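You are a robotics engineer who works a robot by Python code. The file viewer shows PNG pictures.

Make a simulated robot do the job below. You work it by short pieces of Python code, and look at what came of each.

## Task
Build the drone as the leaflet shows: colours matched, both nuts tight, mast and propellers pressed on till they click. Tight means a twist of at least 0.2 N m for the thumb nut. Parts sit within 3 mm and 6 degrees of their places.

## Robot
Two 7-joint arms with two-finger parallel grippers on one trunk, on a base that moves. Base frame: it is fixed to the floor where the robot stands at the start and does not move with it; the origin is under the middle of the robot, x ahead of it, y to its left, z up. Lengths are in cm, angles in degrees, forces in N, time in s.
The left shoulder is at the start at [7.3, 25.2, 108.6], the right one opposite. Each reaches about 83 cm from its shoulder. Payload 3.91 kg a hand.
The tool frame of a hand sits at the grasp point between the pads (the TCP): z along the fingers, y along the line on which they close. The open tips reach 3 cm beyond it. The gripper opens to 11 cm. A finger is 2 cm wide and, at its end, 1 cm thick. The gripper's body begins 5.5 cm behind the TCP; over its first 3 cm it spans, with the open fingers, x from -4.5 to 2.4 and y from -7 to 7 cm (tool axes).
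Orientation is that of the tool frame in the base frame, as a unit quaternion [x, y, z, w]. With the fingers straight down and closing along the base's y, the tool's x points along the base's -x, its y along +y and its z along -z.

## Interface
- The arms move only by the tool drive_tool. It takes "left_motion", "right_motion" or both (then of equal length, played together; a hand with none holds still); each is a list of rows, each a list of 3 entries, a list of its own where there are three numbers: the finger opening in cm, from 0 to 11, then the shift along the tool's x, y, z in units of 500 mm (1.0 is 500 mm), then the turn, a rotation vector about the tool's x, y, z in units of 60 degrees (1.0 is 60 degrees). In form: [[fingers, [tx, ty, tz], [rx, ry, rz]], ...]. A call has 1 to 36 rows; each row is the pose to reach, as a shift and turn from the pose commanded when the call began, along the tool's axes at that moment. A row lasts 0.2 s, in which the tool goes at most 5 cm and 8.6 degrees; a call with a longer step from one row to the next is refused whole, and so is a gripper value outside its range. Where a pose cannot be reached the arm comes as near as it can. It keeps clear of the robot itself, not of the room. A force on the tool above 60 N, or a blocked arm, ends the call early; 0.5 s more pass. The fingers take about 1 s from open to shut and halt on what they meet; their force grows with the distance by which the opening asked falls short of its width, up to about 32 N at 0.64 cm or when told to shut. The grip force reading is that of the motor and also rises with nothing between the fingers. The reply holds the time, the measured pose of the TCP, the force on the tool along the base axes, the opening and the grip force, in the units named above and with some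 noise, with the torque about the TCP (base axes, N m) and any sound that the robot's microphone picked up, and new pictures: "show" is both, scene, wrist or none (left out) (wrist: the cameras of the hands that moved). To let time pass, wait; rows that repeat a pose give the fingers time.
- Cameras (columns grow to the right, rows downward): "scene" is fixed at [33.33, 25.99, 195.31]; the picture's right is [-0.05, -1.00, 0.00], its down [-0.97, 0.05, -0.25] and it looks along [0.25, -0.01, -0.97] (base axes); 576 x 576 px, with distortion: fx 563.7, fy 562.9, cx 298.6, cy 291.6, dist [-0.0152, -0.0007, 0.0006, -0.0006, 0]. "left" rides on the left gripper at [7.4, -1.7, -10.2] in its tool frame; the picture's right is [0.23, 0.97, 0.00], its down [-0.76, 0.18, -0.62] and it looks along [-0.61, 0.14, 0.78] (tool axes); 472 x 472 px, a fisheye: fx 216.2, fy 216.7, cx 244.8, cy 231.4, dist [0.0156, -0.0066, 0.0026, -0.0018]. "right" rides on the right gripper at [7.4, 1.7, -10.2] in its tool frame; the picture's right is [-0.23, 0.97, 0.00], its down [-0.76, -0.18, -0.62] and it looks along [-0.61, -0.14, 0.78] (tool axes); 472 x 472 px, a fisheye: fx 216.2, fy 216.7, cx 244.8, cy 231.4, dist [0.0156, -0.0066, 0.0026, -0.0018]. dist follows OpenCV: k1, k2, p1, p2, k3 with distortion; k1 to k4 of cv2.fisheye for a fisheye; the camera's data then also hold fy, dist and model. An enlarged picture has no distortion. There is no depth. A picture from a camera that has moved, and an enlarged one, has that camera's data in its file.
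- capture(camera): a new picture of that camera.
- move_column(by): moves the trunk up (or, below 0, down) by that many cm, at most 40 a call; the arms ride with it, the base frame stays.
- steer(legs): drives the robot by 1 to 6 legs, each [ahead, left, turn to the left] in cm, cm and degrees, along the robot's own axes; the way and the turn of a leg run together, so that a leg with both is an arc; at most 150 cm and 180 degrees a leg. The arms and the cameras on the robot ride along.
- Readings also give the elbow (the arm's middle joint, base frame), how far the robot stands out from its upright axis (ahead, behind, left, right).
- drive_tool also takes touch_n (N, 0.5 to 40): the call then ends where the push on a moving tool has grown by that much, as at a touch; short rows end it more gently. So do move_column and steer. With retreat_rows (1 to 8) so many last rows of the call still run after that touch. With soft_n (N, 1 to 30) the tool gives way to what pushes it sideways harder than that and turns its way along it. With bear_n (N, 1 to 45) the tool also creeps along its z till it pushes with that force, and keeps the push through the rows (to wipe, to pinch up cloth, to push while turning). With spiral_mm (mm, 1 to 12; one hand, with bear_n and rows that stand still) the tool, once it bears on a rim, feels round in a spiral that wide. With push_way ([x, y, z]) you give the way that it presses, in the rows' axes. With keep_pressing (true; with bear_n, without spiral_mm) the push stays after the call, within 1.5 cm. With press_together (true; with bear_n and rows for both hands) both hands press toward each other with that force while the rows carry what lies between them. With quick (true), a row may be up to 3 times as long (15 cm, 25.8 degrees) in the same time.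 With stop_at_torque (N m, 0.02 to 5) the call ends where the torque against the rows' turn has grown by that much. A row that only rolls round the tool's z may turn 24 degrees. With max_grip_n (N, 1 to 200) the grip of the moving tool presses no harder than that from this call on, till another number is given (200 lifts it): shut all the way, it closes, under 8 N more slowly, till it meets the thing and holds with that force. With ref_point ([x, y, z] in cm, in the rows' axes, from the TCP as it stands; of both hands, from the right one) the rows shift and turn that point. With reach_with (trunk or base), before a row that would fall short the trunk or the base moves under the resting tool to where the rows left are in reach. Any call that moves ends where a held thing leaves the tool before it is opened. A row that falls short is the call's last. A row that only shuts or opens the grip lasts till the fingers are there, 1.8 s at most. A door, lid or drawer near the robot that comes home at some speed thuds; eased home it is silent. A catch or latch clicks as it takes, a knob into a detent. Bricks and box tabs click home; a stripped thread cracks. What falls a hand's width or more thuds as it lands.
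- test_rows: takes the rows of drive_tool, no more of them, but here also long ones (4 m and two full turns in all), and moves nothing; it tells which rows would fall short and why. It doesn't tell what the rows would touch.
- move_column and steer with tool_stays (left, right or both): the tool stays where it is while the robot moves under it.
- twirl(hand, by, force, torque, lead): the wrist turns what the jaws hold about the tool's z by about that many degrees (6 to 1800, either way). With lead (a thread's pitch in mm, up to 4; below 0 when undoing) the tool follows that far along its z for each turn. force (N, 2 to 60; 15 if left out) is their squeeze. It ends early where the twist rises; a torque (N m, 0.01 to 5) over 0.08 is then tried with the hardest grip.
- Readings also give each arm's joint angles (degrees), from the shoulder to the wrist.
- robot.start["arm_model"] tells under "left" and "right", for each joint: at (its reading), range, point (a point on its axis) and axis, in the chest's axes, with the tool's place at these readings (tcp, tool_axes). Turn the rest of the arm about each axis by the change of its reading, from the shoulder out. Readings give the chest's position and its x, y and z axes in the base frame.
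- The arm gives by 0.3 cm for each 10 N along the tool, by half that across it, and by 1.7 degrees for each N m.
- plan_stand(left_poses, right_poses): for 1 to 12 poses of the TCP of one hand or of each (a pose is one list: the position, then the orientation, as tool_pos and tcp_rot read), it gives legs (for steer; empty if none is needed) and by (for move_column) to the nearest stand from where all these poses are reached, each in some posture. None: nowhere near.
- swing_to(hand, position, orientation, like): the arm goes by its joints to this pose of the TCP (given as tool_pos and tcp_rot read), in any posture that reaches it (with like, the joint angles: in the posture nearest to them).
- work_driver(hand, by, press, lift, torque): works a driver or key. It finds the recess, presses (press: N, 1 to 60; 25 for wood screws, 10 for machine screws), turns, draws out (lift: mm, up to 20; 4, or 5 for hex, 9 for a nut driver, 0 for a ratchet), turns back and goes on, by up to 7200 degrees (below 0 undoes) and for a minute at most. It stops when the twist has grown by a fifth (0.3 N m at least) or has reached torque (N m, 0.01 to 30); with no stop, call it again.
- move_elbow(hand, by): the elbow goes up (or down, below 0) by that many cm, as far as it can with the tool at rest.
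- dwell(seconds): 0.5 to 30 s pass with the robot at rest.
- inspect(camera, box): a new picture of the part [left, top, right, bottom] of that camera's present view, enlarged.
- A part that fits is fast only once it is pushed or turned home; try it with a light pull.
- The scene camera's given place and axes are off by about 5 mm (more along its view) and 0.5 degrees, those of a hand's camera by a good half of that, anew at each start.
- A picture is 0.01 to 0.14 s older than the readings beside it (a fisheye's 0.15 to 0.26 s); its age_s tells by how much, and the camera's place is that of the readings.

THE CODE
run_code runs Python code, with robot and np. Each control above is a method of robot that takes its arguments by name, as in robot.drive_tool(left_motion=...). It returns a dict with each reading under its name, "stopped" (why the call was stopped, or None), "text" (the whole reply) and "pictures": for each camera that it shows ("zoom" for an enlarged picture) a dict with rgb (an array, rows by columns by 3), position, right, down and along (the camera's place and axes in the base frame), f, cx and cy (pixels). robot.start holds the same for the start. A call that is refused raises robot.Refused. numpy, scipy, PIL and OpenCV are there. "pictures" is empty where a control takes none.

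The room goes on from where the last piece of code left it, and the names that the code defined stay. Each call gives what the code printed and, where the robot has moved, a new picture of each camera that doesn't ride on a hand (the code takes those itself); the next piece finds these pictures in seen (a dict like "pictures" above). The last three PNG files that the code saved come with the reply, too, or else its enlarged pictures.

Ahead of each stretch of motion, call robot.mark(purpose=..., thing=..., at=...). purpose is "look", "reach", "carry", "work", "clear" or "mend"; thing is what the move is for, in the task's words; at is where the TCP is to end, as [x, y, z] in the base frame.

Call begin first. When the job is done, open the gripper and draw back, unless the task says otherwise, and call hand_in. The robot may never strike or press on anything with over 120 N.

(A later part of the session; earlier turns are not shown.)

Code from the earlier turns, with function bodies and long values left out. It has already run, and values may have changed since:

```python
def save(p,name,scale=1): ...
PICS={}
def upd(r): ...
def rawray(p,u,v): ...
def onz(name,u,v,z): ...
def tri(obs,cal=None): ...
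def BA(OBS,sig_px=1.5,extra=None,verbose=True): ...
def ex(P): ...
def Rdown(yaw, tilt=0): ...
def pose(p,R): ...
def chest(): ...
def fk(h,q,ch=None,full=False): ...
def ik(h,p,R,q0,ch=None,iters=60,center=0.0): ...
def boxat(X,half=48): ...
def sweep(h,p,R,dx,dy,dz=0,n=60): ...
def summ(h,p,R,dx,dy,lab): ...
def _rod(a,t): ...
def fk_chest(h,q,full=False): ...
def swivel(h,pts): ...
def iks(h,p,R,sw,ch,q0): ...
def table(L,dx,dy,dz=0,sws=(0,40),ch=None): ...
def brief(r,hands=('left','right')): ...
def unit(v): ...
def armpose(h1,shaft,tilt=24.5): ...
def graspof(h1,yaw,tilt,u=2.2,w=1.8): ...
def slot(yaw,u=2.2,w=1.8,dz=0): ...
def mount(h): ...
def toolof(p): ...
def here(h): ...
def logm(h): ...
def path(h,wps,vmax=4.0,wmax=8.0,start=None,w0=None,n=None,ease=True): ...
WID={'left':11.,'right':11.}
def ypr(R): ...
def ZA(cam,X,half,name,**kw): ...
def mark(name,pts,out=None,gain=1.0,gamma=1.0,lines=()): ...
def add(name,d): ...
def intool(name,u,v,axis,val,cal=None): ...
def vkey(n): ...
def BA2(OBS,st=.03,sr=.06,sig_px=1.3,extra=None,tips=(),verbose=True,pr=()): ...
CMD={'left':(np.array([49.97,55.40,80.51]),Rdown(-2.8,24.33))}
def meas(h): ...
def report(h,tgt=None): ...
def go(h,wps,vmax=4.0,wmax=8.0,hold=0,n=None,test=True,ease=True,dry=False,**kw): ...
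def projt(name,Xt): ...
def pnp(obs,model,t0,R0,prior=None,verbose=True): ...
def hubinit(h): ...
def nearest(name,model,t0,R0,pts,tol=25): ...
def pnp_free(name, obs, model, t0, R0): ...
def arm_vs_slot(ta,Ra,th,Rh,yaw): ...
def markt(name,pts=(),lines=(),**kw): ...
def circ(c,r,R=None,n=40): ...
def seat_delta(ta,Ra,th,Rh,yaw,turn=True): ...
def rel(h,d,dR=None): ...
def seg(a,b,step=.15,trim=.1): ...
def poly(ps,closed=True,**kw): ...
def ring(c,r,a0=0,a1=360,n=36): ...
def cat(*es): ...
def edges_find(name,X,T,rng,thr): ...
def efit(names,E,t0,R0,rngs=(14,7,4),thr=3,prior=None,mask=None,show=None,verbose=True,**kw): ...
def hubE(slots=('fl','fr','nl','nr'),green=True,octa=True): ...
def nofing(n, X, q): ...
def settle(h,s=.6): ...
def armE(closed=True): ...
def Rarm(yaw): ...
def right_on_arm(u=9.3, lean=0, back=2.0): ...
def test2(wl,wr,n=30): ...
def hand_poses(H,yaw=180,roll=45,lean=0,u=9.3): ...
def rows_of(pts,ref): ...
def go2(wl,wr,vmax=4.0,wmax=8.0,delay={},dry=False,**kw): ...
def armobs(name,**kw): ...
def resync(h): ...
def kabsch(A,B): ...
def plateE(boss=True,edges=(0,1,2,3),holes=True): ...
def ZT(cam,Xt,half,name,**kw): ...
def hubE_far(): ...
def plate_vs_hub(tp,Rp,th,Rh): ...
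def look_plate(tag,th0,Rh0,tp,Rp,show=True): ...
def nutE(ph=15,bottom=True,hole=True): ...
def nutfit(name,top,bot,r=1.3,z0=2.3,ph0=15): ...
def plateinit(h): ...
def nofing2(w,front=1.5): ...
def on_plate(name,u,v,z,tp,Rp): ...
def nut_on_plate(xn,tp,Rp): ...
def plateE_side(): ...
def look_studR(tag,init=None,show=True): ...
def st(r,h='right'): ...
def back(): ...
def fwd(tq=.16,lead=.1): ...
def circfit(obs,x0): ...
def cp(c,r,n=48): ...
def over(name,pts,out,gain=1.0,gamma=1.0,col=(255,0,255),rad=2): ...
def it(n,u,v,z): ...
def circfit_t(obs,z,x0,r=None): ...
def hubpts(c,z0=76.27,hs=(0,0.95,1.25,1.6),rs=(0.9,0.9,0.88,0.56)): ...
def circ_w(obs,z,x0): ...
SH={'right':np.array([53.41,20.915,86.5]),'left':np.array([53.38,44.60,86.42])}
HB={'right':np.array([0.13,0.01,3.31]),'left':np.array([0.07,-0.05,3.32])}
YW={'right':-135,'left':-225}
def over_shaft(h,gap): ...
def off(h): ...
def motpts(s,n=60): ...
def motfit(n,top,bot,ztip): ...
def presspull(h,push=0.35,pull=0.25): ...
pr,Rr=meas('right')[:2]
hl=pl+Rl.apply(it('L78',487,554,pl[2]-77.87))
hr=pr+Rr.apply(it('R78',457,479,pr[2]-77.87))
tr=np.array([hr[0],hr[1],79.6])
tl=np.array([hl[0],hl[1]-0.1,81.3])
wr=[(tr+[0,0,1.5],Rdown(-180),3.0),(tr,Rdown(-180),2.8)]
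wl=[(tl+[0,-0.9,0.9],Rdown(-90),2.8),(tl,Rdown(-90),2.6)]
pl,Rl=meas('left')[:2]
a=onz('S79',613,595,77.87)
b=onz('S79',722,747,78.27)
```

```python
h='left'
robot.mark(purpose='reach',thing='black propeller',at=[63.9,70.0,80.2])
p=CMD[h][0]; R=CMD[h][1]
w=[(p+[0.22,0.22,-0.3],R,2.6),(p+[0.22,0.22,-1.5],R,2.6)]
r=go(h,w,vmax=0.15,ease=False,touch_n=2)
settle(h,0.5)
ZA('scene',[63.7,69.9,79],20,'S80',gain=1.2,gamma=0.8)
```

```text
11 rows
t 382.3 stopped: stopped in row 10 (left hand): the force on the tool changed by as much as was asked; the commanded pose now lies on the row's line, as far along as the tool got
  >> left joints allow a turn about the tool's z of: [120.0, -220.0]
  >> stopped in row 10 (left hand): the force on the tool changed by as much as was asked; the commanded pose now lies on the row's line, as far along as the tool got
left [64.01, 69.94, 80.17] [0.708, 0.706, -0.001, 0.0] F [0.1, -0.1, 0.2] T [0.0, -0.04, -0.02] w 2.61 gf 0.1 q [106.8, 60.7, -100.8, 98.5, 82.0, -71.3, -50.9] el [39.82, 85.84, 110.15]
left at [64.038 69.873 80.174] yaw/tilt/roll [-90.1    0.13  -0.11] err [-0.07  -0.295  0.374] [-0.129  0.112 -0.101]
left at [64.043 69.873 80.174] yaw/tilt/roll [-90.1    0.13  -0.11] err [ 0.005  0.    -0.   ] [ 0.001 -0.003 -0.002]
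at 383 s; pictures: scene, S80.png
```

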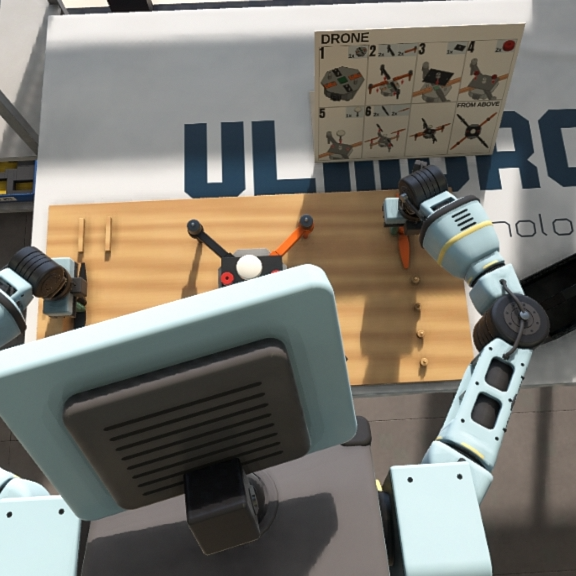

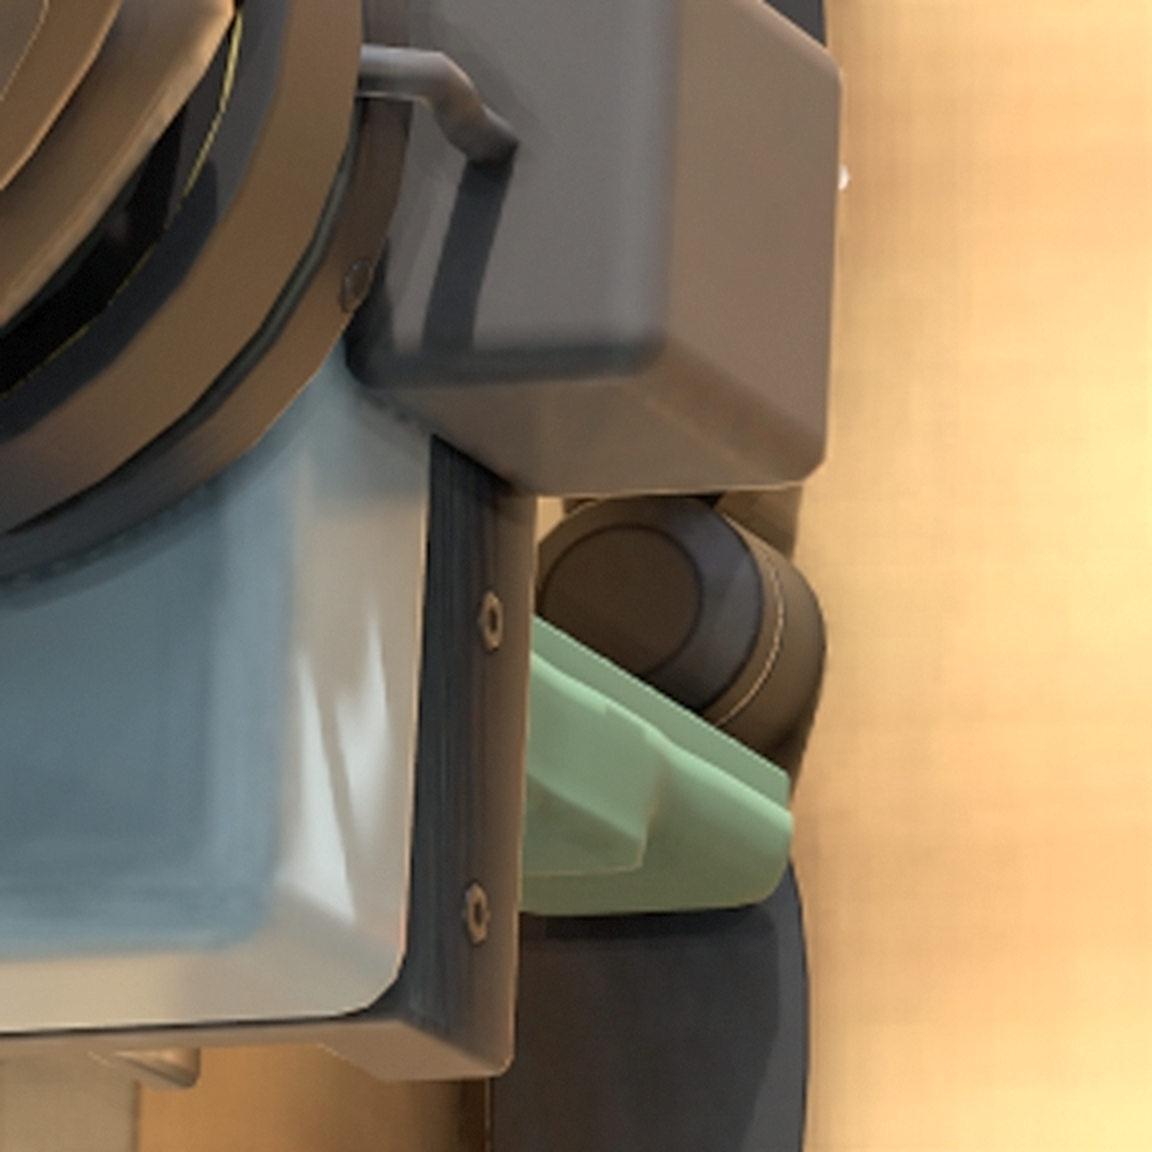

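```python
r=robot.drive_tool(left_motion=[[0,[0,0,0],[0,0,0]]],right_motion=[[0,[0,0,0],[0,0,0]]]); upd(r); brief(r); WID['left']=WID['right']=0
print(meas('left')[0],meas('right')[0])
ZA('scene',[63.7,69.9,79],20,'S81',gain=1.2,gamma=0.8)
ZT('right',[0,0,2.5],45,'R81',gain=1.1)
```

```text
t 383.4 stopped: None
  >> left_mean force: [0.33, -0.01, -0.07]
  >> right_mean force: [0.2, 0.03, 0.1]
  >> left joints allow a turn about the tool's z of: [120.0, -220.0]
  >> right joints allow a turn about the tool's z of: [150.0, -190.0]
left [63.97, 69.98, 80.18] [0.708, 0.706, -0.001, 0.0] F [-0.8, 0.0, 0.5] T [0.05, -0.02, -0.02] w 1.73 gf 32.2 q [106.8, 60.9, -100.8, 98.6, 81.9, -71.3, -51.0] el [39.59, 86.14, 109.4]
right [76.94, -0.73, 79.56] [1.0, 0.0, -0.004, 0.001] F [-0.6, 0.8, -0.8] T [0.0, -0.03, 0.0] w 1.8 gf 31.9 q [98.5, 38.5, -82.8, 62.6, -101.0, 79.8, 24.6] el [48.6, -10.38, 104.74]
[63.998 69.912 80.18 ] [76.892 -0.644 79.642]
at 383 s; pictures: scene, S81.png, R81.png
```

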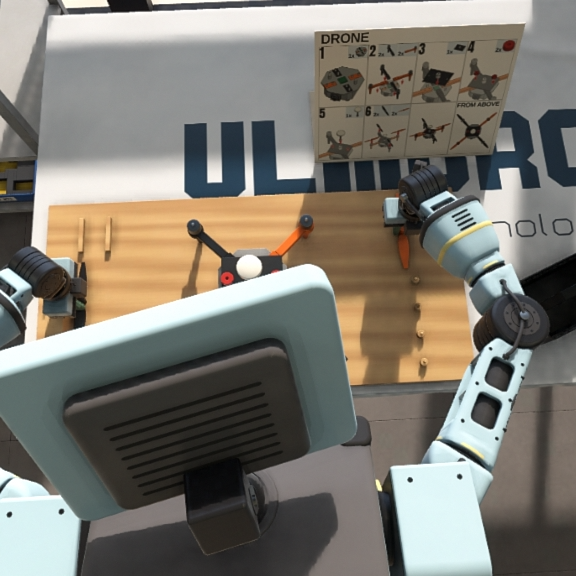

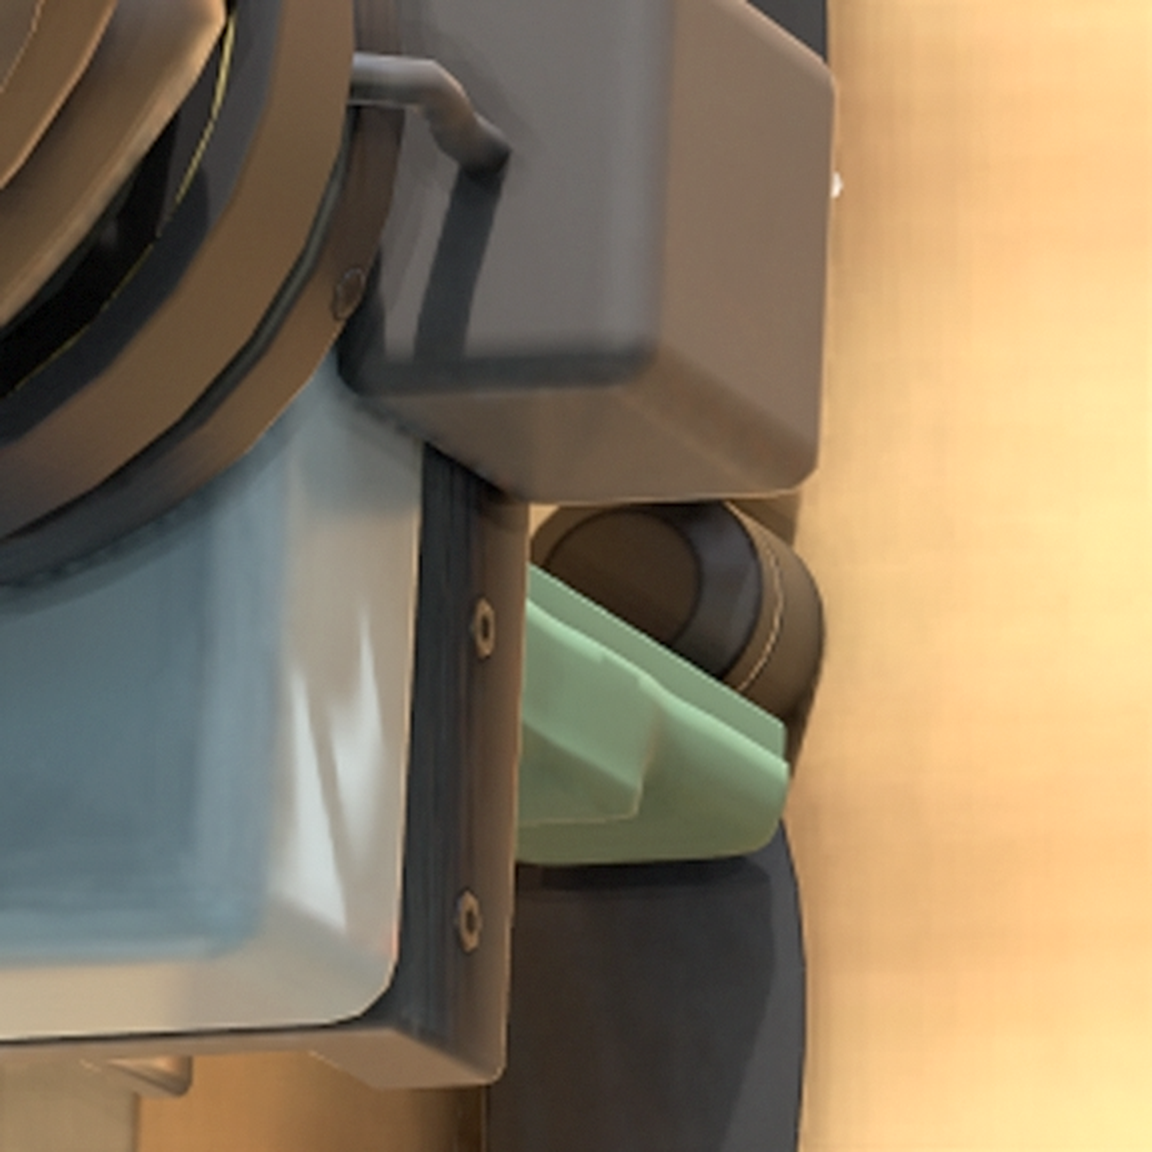

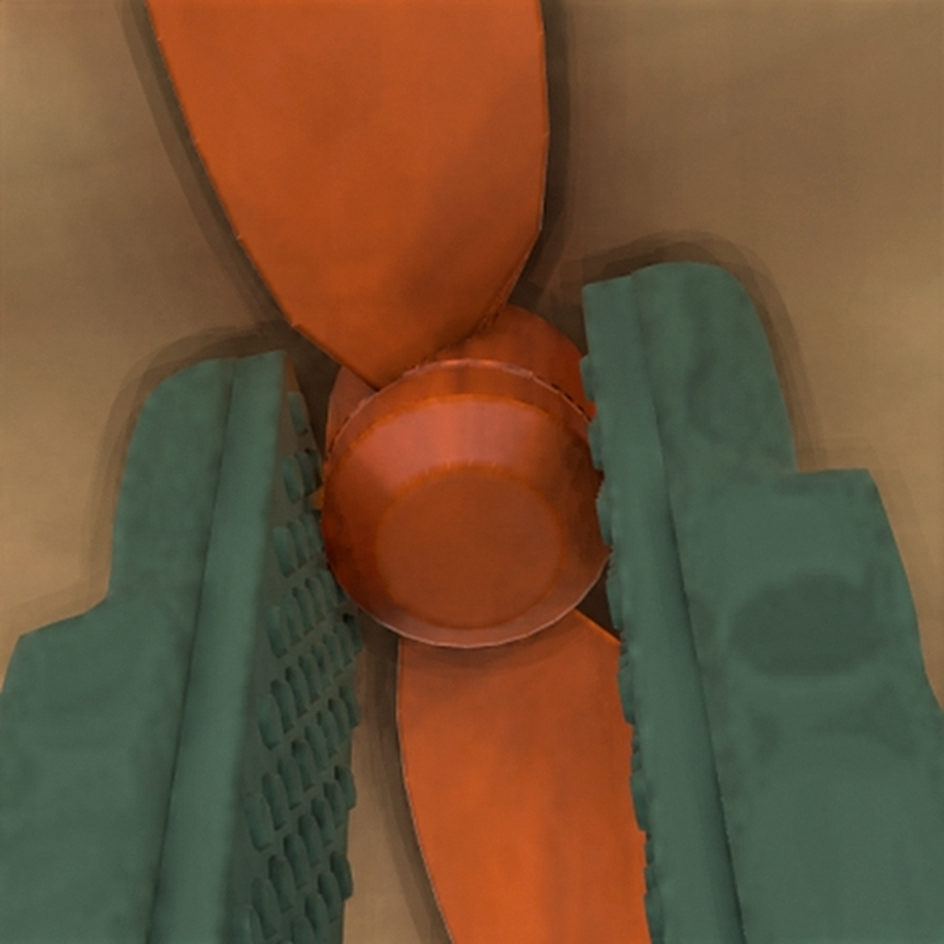

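```python
HB['right']=np.array([*it('R81',470,548,79.642-77.87)[:2],79.642-76.27]); print(HB['right'])
resync('left'); resync('right')
pl,Rl=CMD['left'][:2]; pr,Rr=CMD['right'][:2]
wl=[(pl+[0,-0.1,0.8],Rdown(-90),0),(pl+[0.6,-5.0,2.2],Rdown(-90),0)]
wr=[(pr+[0,0,3],Rdown(-180),0),(pr+[-0.3,1.5,10],Rdown(-184),0),(np.array([75.8,8,93.5]),Rdown(-202),0),(np.array([74.8,16,93.5]),Rdown(-221),0),(np.array([74.5,18.85,92.5]),Rdown(-225),0)]
robot.mark(purpose='carry',thing='orange propeller (right hand) and black propeller (left hand)',at=[76.7,21.1,89.2])
r=go2(wl,wr,vmax=3.0)
settle('right',0.6); print(meas('left')[0],ypr(meas('left')[1]))
ZT('left',[0,0,3.0],50,'L82',gain=1.1,gamma=0.8)
ZA('right',[76.7,21.1,85.8],30,'R82',gain=1.2)
ZT('right',[0,0,2.5],45,'R82h',gain=1.1)
```

```text
[-0.027  0.013  3.372]
12 rows
t 386.4 stopped: None
  >> left joints allow a turn about the tool's z of: [130.0, -210.0]
  >> right joints allow a turn about the tool's z of: [80.0, -260.0]
left [64.45, 65.03, 82.4] [0.705, 0.709, 0.001, -0.001] F [0.7, -0.6, -0.7] T [-0.02, -0.01, 0.01] w 1.73 gf 31.9 q [108.1, 56.1, -98.6, 101.4, 81.6, -75.4, -43.3] el [41.82, 84.46, 109.6]
right [74.43, 18.8, 92.42] [0.925, -0.381, 0.0, 0.001] F [-0.2, 0.2, -0.3] T [0.04, -0.03, 0.01] w 1.8 gf 32.1 q [107.7, 24.5, -78.1, 76.5, -100.3, 95.7, 95.8] el [53.02, -3.09, 108.8]
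left at [64.526 65.008 82.515] yaw/tilt/roll [-89.7   -0.08  -0.03] err [-0.072  0.096  0.135] [0.079 0.026 0.295]
right at [74.502 18.922 92.398] yaw/tilt/roll [135.25   0.     0.04] err [ 0.002  0.072 -0.102] [-0.027  0.028  0.251]
right at [74.519 18.882 92.357] yaw/tilt/roll [134.76  -0.07   0.  ] err [ 0.019  0.032 -0.143] [-0.051 -0.047 -0.243]
[64.531 65.018 82.509] [-89.7   -0.08  -0.03]
at 387 s; pictures: scene, L82.png, R82.png, R82h.png
```

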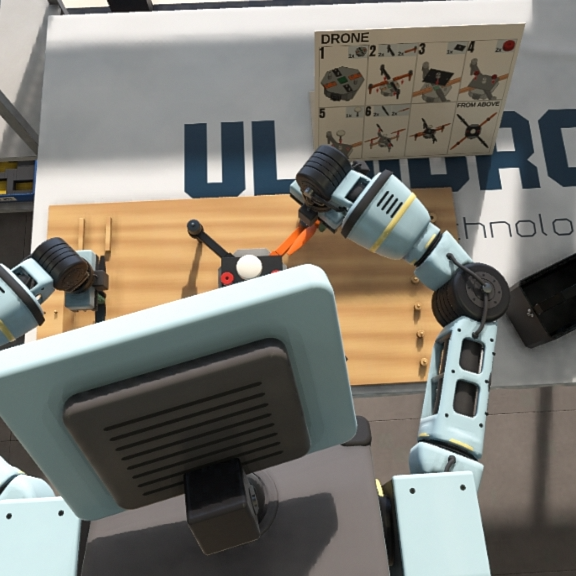

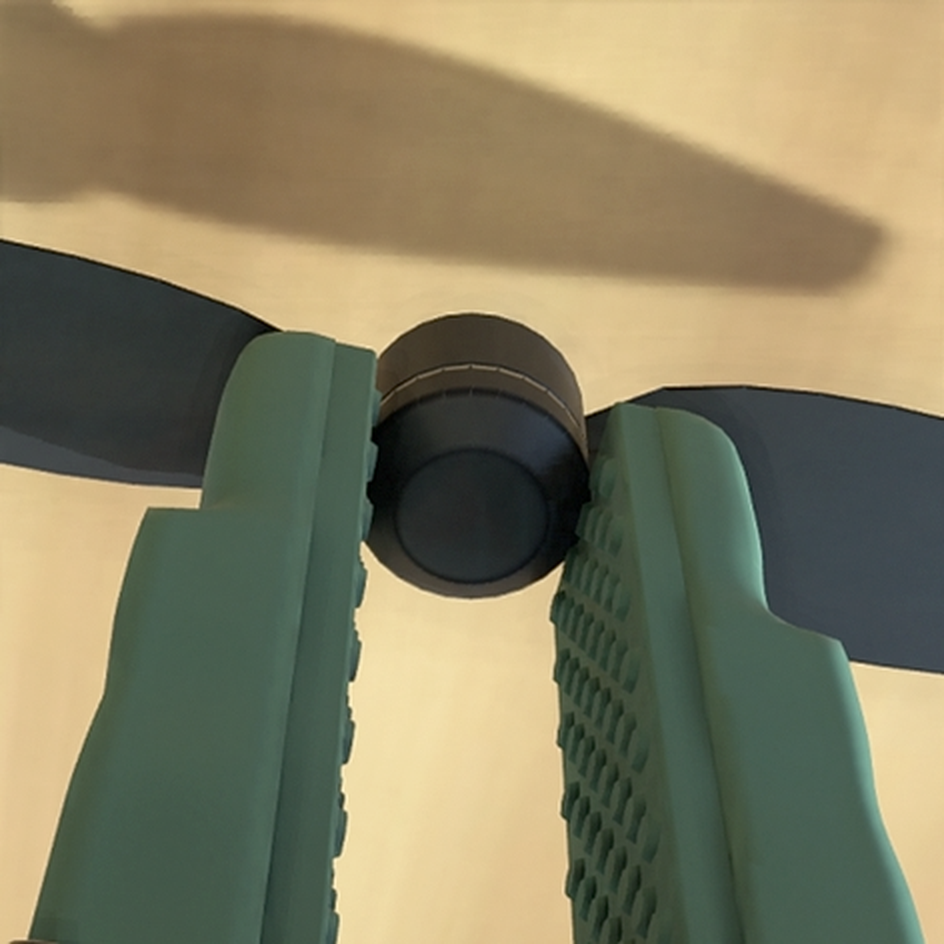

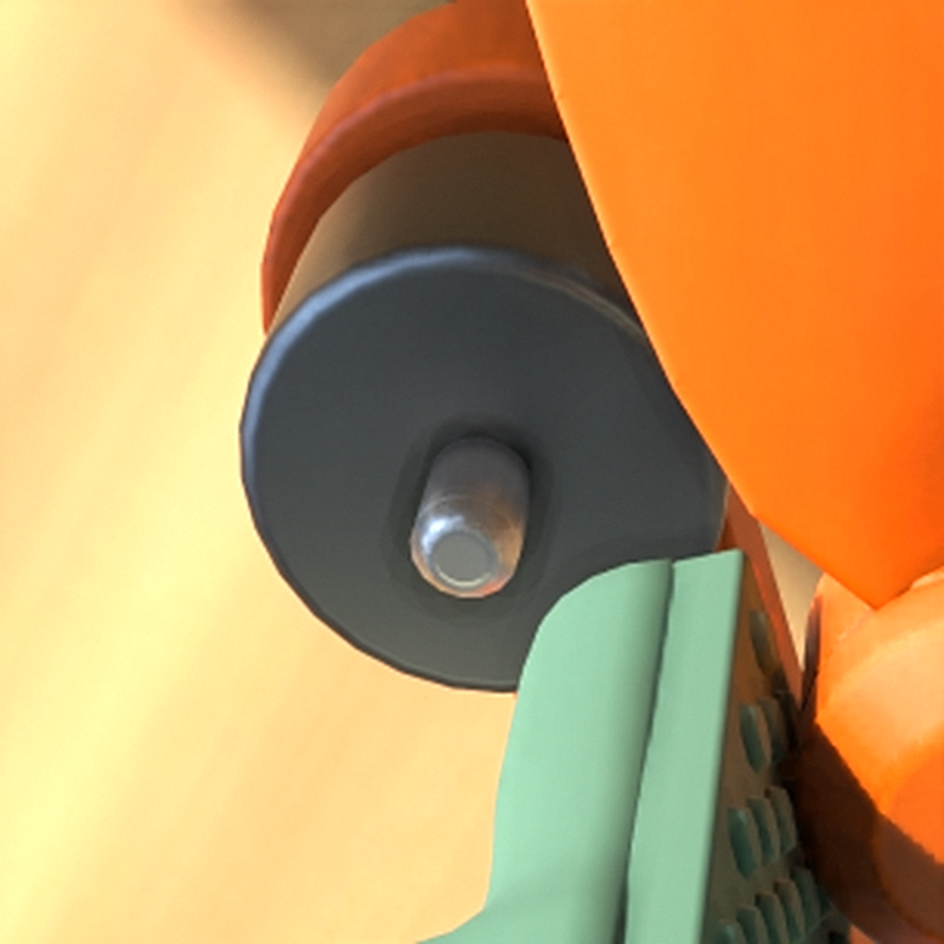

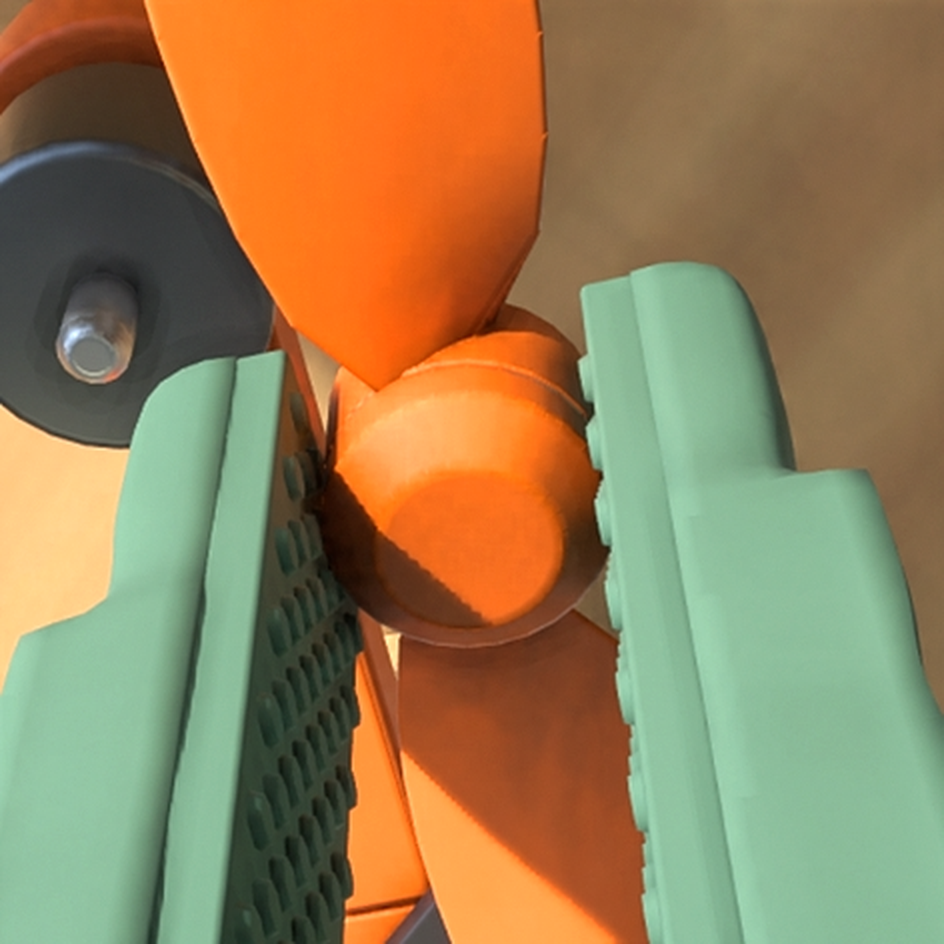

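```python
pr,Rr=meas('right')[:2]
SH['right']=pr+Rr.apply(it('R82',462,556,pr[2]-86.62)); print(SH['right'])
t=it('L82',472,515,2.31); b=it('L82',472,313,3.91); print('left hub top',t,'bottom near',b, b[:2]-0.95*np.array([0.975,-0.224]))
HB['left']=np.array([t[0],t[1],3.91])
SH['left']=np.array([76.68,44.47,86.66])
YW['right']=-225; YW['left']=-45
resync('left'); resync('right')
pl,Rl=CMD['left'][:2]
p,R=over_shaft('right',0.45); wr=[(p+np.array([0,0,0.7])+0.15*(CMD['right'][0]-p)*np.array([1,1,0]),R,0),(p,R,0)]
p,R=over_shaft('left',2.7); print(p)
wl=[(pl+[1.5,-2,7],Rdown(-85),0),(np.array([70,56,94.5]),Rdown(-66),0),(np.array([75.5,46.5,94.8]),Rdown(-48),0),(p,R,0)]
robot.mark(purpose='carry',thing='black propeller (left hand) and orange propeller (right hand)',at=[76.7,44.47,89.8])
r=go2(wl,wr,vmax=2.6)
settle('right',0.6); print(meas('left')[0],ypr(meas('left')[1]))
print('R off by pose',off('right').round(3))
ZT('right',[0.5,0.3,3.5],32,'R83',gain=1.2)
ZT('left',[0,0,4.8],36,'L83',gain=1.2,gamma=0.8)
```

```text
[76.639 21.006 86.62 ]
left hub top [ 0.162 -0.032  2.31 ] bottom near [ 1.049 -0.238  3.91 ] [ 0.123 -0.025]
[76.817 44.378 93.27 ]
14 rows
t 390.2 stopped: None
  >> left joints allow a turn about the tool's z of: [170.0, -170.0]
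  >> right joints allow a turn about the tool's z of: [80.0, -260.0]
left [76.83, 44.23, 93.11] [0.383, 0.924, 0.0, 0.002] F [0.2, -0.4, -0.6] T [-0.01, -0.03, -0.01] w 1.73 gf 32.1 q [117.6, 16.7, -93.3, 65.5, 91.6, -87.2, 3.3] el [54.33, 65.31, 113.36]
right [76.6, 20.96, 90.65] [0.925, -0.381, 0.0, 0.0] F [-0.1, 0.4, -0.4] T [0.01, -0.01, 0.03] w 1.8 gf 31.6 q [108.0, 18.9, -80.6, 67.7, -100.5, 92.7, 92.9] el [53.72, 0.26, 108.75]
left at [76.835 44.207 93.189] yaw/tilt/roll [-45.04   0.2    0.11] err [ 0.018 -0.171 -0.081] [-0.065 -0.217 -0.038]
right at [76.598 21.014 90.653] yaw/tilt/roll [135.26  -0.02   0.01] err [-0.068  0.017  0.211] [-0.018 -0.005  0.26 ]
right at [76.604 21.024 90.668] yaw/tilt/roll [135.25  -0.02   0.01] err [-0.063  0.028  0.226] [-0.018 -0.004  0.253]
[76.802 44.222 93.179] [-45.2    0.13   0.13]
R off by pose [ 0.063 -0.025  0.676]
at 391 s; pictures: scene, R83.png, L83.png
```

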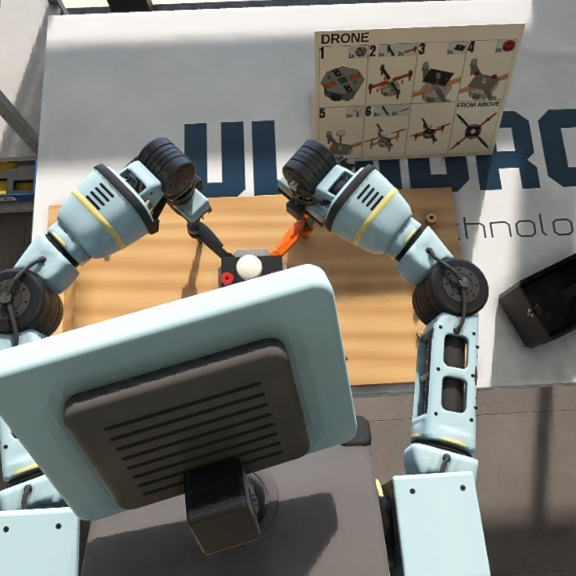

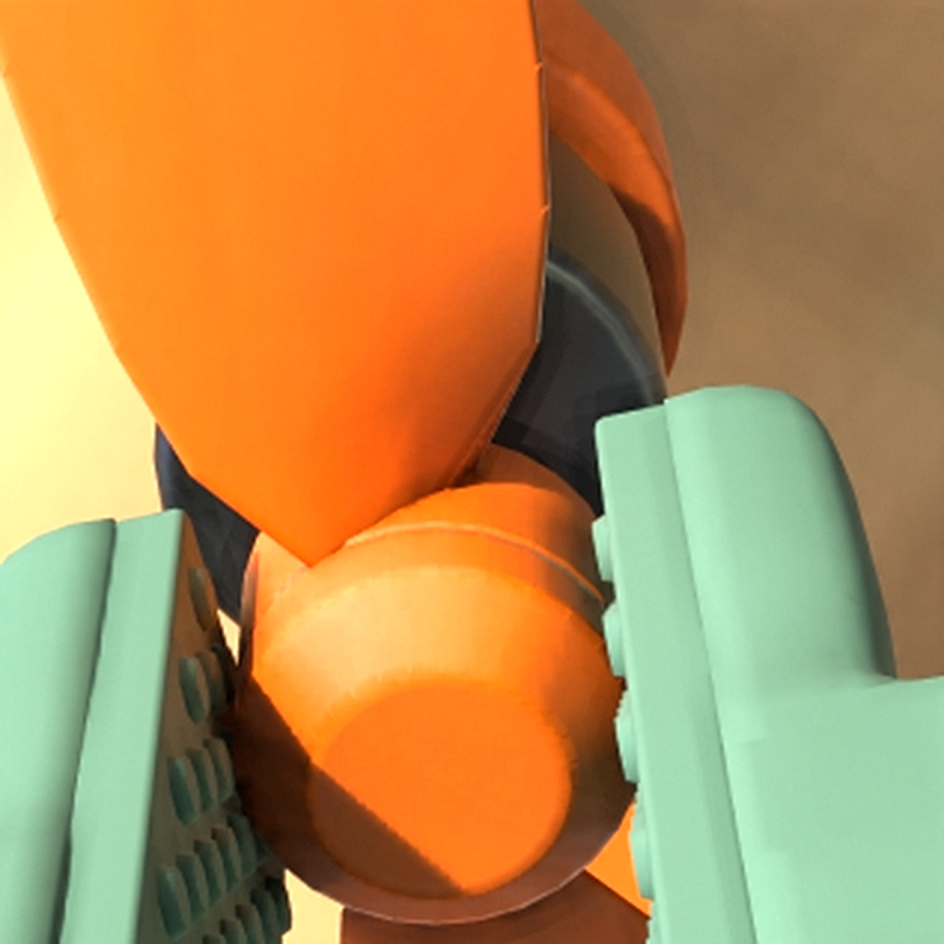

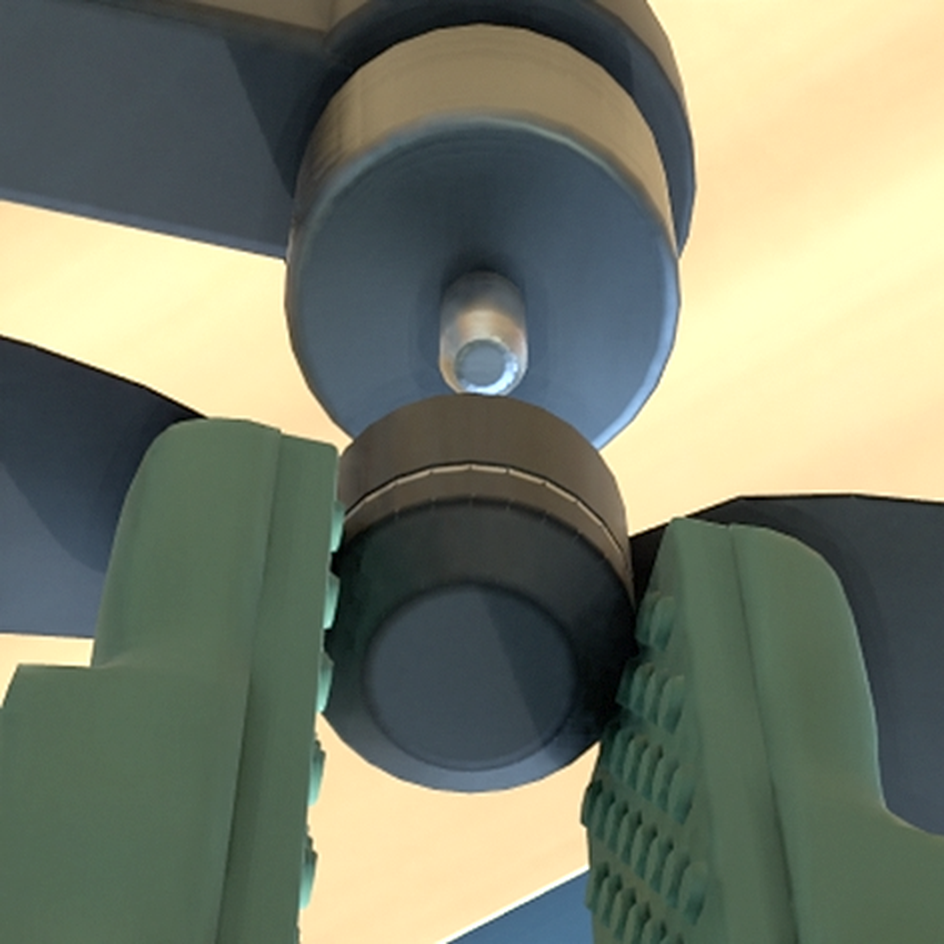

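```python
for zt in (3.9,4.05,4.2): print('R',zt,motfit('R83',[(548,250),(620,306),(153,455)],[(550,137),(605,184),(645,260)],zt))
print('hub R',it('R83',440,785,1.77))
for zt in (6.4,6.52,6.65): print('L tip',zt,it('L83',485,364,zt).round(3),motfit('L83',[(480,113),(285,300),(680,305),(600,447),(352,437)],[(485,24)],zt))
print('hub L',it('L83',471,676,2.31),it('L83',480,393,3.91)[:2]-0.95*np.array([0.975,-0.224]))
```

```text
R 3.9 (array([-0.007, -0.071]), array([ 0.008,  0.007, -0.001, -0.012, -0.001, -0.003]))
R 4.05 (array([-0.053, -0.084]), array([ 0.001,  0.007,  0.008, -0.012,  0.003,  0.007]))
R 4.2 (array([-0.1  , -0.096]), array([-0.005,  0.007,  0.017, -0.012,  0.007,  0.017]))
hub R [-0.024  0.009  1.77 ]
L tip 6.4 [0.151 0.062 6.4  ] (array([0.128, 0.054]), array([-0.048, -0.027, -0.029, -0.055, -0.053, -0.031]))
L tip 6.52 [0.099 0.074 6.52 ] (array([0.082, 0.065]), array([-0.042, -0.018, -0.02 , -0.044, -0.042, -0.021]))
L tip 6.65 [0.043 0.088 6.65 ] (array([0.031, 0.077]), array([-0.035, -0.009, -0.01 , -0.031, -0.03 , -0.01 ]))
hub L [ 0.151 -0.031  2.31 ] [0.128 0.026]
at 391 s; pictures: none, as the robot has not moved
```

```python
wr=[(*rel('right',[0.025,-0.06,0.4]),0)]
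wl=[(*rel('left',[-0.03,0.08,2.2]),0)]
r=go2(wl,wr,vmax=0.8)
settle('right',0.6); print(meas('left')[0],ypr(meas('left')[1]))
ZT('right',[0.5,0.3,3.5],32,'R84',gain=1.2)
ZT('left',[0,0,4.0],32,'L84',gain=1.2,gamma=0.8)
```

```text
5 rows
t 392.1 stopped: None
  >> left joints allow a turn about the tool's z of: [170.0, -170.0]
  >> right joints allow a turn about the tool's z of: [80.0, -260.0]
left [76.9, 44.3, 90.93] [0.385, 0.923, 0.001, 0.001] F [-0.1, 0.0, 0.0] T [0.0, 0.01, -0.03] w 1.73 gf 31.9 q [115.5, 16.5, -93.7, 64.8, 90.3, -85.5, 2.9] el [53.91, 64.75, 112.18]
right [76.51, 21.08, 90.04] [0.925, -0.381, 0.0, 0.0] F [-0.5, 0.9, -0.4] T [-0.01, 0.02, -0.04] w 1.8 gf 32.4 q [107.5, 18.8, -80.7, 67.5, -100.8, 92.2, 92.8] el [53.72, 0.08, 108.02]
left at [76.919 44.309 90.979] yaw/tilt/roll [-45.2    0.13   0.11] err [ 0.024 -0.104 -0.091] [-0.014 -0.168 -0.201]
right at [76.586 21.11  90.026] yaw/tilt/roll [135.23   0.    -0.01] err [-0.14   0.089 -0.016] [ 0.007 -0.002  0.229]
right at [76.586 21.091 90.041] yaw/tilt/roll [135.23   0.01  -0.01] err [-0.14   0.069 -0.001] [ 0.01  -0.003  0.23 ]
[76.908 44.294 90.987] [-45.2    0.12   0.1 ]
at 393 s; pictures: scene, R84.png, L84.png
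```

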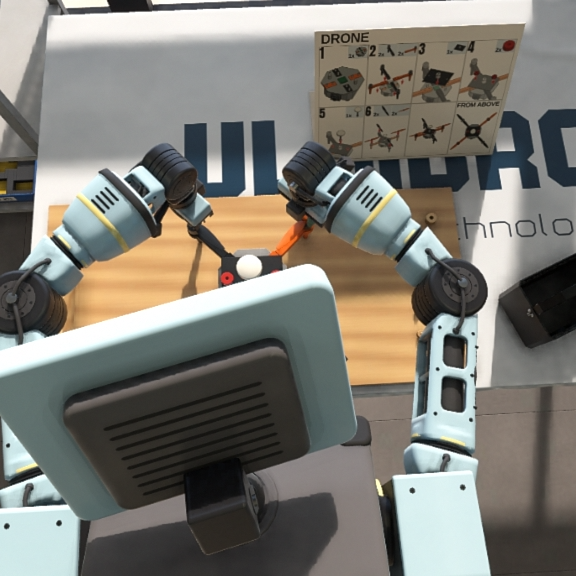

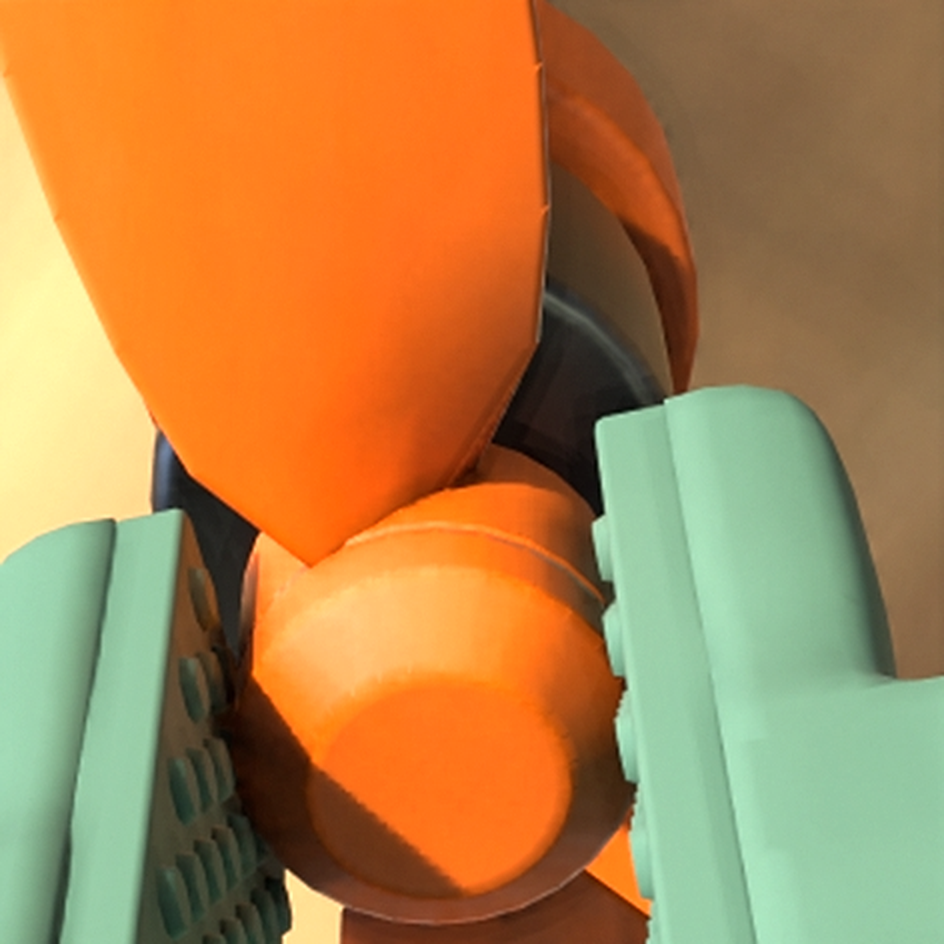

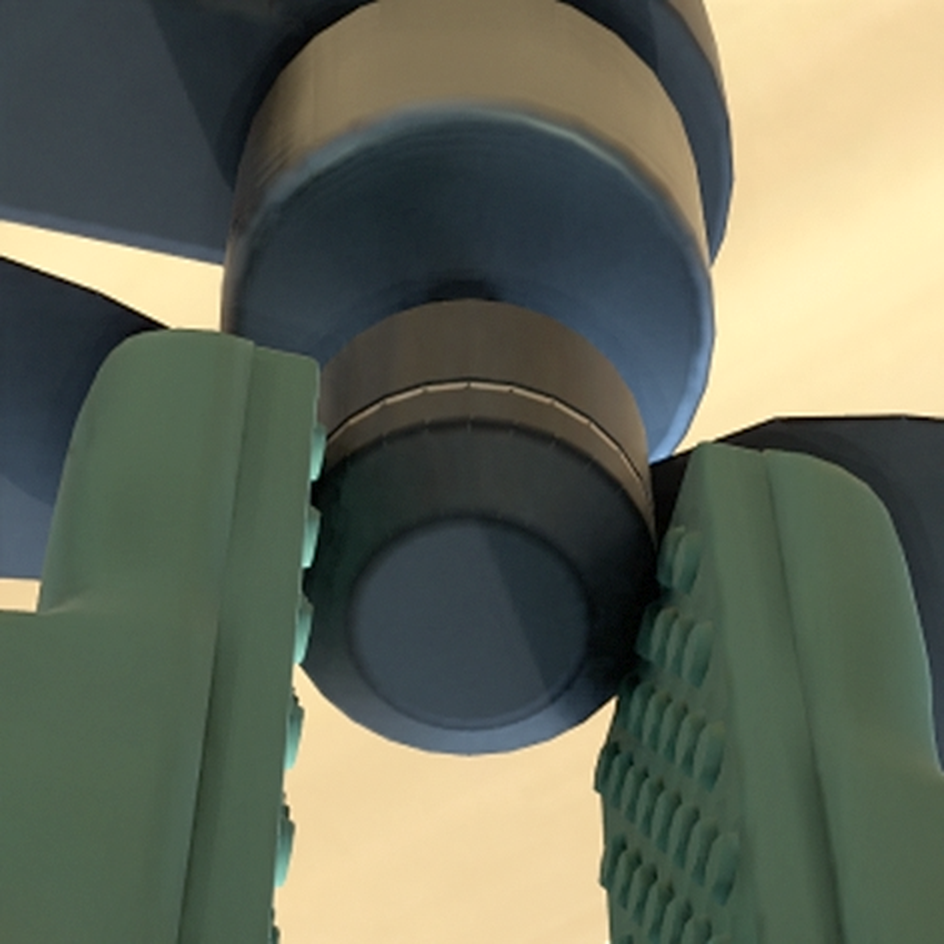

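```python
for zt in (3.3,3.42,3.55): print('R',zt,motfit('R84',[(548,278),(620,330),(151,490)],[(550,160),(605,204),(645,270)],zt))
print('by pose',off('right').round(3))
for zt in (4.2,4.33,4.45): print('L',zt,motfit('L84',[(470,100),(221,300),(715,320),(690,430),(660,460)],[(290,62),(640,55)],zt))
print('hub L',it('L84',469,622,2.31),it('L84',470,298,3.91)[:2]-0.95*np.array([0.975,-0.224]))
```

```text
R 3.3 (array([ 0.055, -0.042]), array([ 0.019,  0.009, -0.013, -0.011, -0.008, -0.019]))
R 3.42 (array([ 0.018, -0.053]), array([ 0.013,  0.009, -0.008, -0.011, -0.005, -0.011]))
R 3.55 (array([-0.023, -0.064]), array([ 0.007,  0.008, -0.001, -0.012, -0.001, -0.003]))
by pose [0.124 0.011 0.049]
L 4.2 (array([ 0.212, -0.098]), array([-0.014, -0.061, -0.004, -0.023, -0.084, -0.045,  0.006]))
L 4.33 (array([ 0.167, -0.081]), array([-0.016, -0.045, -0.001, -0.013, -0.072, -0.034,  0.007]))
L 4.45 (array([ 0.124, -0.064]), array([-0.018, -0.031,  0.002, -0.004, -0.061, -0.024,  0.007]))
hub L [ 0.16  -0.041  2.31 ] [ 0.133 -0.032]
at 393 s; pictures: none, as the robot has not moved
```

```python
h='right'
robot.mark(purpose='work',thing='orange propeller',at=[76.66,21.03,89.2])
w=[(*rel(h,[0.085,-0.03,0.0]),0),(*rel(h,[0.085,-0.03,1.4]),0)]
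r=go(h,w,vmax=0.15,ease=False,touch_n=7)
settle(h,0.5)
ZT('right',[0.5,0.3,3.5],32,'R85',gain=1.2)
```

```text
10 rows
t 395.4 stopped: stopped in row 10 (right hand): the force on the tool changed by as much as was asked; the commanded pose now lies on the row's line, as far along as the tool got
  >> right joints allow a turn about the tool's z of: [80.0, -260.0]
  >> heard: snap
  >> stopped in row 10 (right hand): the force on the tool changed by as much as was asked; the commanded pose now lies on the row's line, as far along as the tool got
right [76.59, 20.99, 89.22] [0.925, -0.381, -0.001, 0.0] F [0.3, 0.3, 0.8] T [-0.01, 0.06, 0.0] w 1.8 gf 32.4 q [106.9, 18.6, -81.0, 66.7, -101.1, 91.4, 92.3] el [53.81, 0.2, 108.02]
right at [76.687 21.043 89.263] yaw/tilt/roll [135.27   0.08   0.03] err [-0.121  0.061  0.621] [0.032 0.08  0.267]
right at [76.686 21.051 89.262] yaw/tilt/roll [135.27   0.07   0.04] err [-0.     0.008 -0.001] [-0.014  0.001  0.   ]
at 396 s; pictures: scene, R85.png
```

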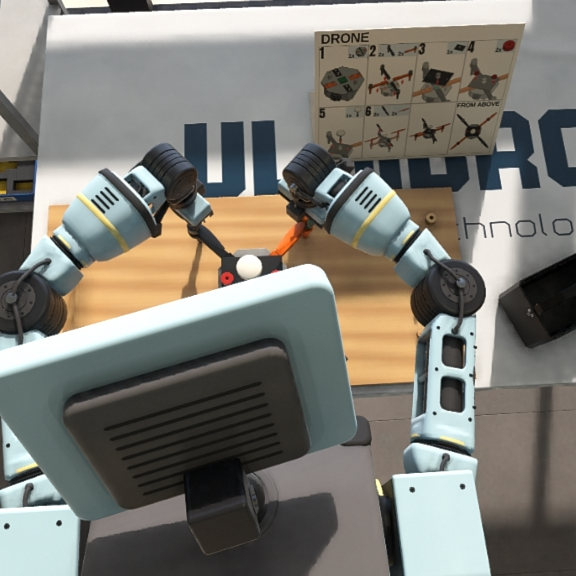

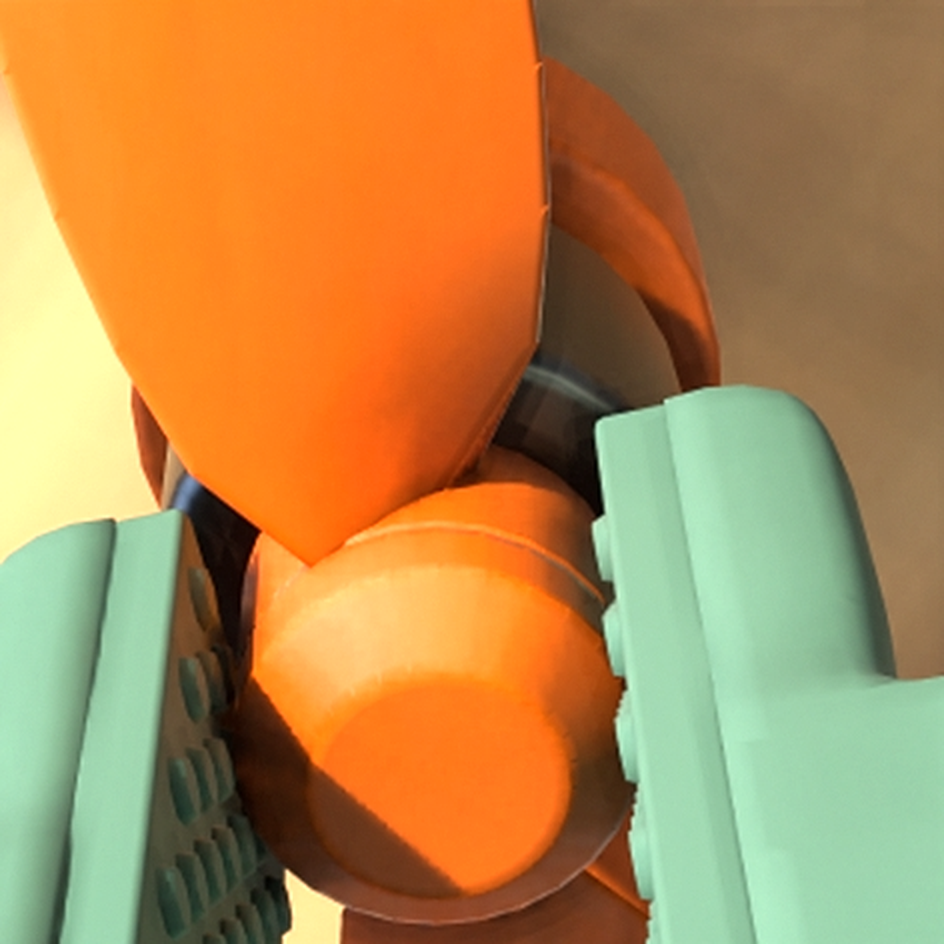

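```python
presspull('right')
robot.mark(purpose='clear',thing='orange propeller',at=[76.7,21.05,93.5])
r=robot.drive_tool(right_motion=[[3.2,[0,0,0],[0,0,0]]]); upd(r); brief(r,['right']); WID['right']=3.2
ZT('right',[0.5,0.3,3.0],45,'R86',gain=1.2)
ZT('left',[0,0,4.0],32,'L86',gain=1.2,gamma=0.8); print(meas('left')[0])
```

```text
5 rows
t 397.0 stopped: None
  >> left_mean force: [0.54, -0.32, 0.07]
  >> right_mean force: [-1.07, -3.2, 8.12]
  >> right joints allow a turn about the tool's z of: [80.0, -260.0]
right [76.61, 21.01, 89.21] [0.925, -0.381, 0.0, 0.001] F [-1.8, -2.8, 7.7] T [-0.05, 0.06, 0.03] w 1.8 gf 31.6 q [106.9, 18.4, -81.0, 66.4, -101.2, 91.4, 92.2] el [54.0, 0.38, 108.02]
right at [76.686 21.035 89.239] yaw/tilt/roll [135.23  -0.02   0.09] err [ 0.    -0.008  0.326] [-0.107 -0.032 -0.04 ]
7 rows
t 398.5 stopped: None
  >> left_mean force: [-0.11, -0.2, -0.13]
  >> right_mean force: [0.51, -0.14, -2.25]
  >> right joints allow a turn about the tool's z of: [80.0, -260.0]
right [76.6, 21.01, 89.22] [0.925, -0.381, 0.0, 0.0] F [-0.2, 0.5, -3.1] T [-0.03, 0.0, 0.04] w 1.8 gf 32.1 q [106.9, 18.6, -81.0, 66.8, -101.2, 91.4, 92.4] el [54.03, 0.49, 108.05]
right at [76.679 21.035 89.246] yaw/tilt/roll [135.22   0.01   0.01] err [-0.008 -0.008 -0.267] [-0.03  -0.064 -0.045]
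t 399.1 stopped: None
  >> left_mean force: [-0.11, 0.3, -0.24]
  >> right_mean force: [0.03, 0.08, -1.21]
  >> right joints allow a turn about the tool's z of: [80.0, -260.0]
right [76.71, 20.97, 89.28] [0.925, -0.381, 0.0, 0.0] F [0.9, -0.4, -0.3] T [0.03, 0.01, -0.01] w 3.19 gf 0.1 q [107.0, 18.6, -80.9, 66.8, -101.1, 91.5, 92.3] el [53.85, 0.32, 108.26]
[76.924 44.289 90.973]
at 399 s; pictures: scene, R86.png, L86.png
```

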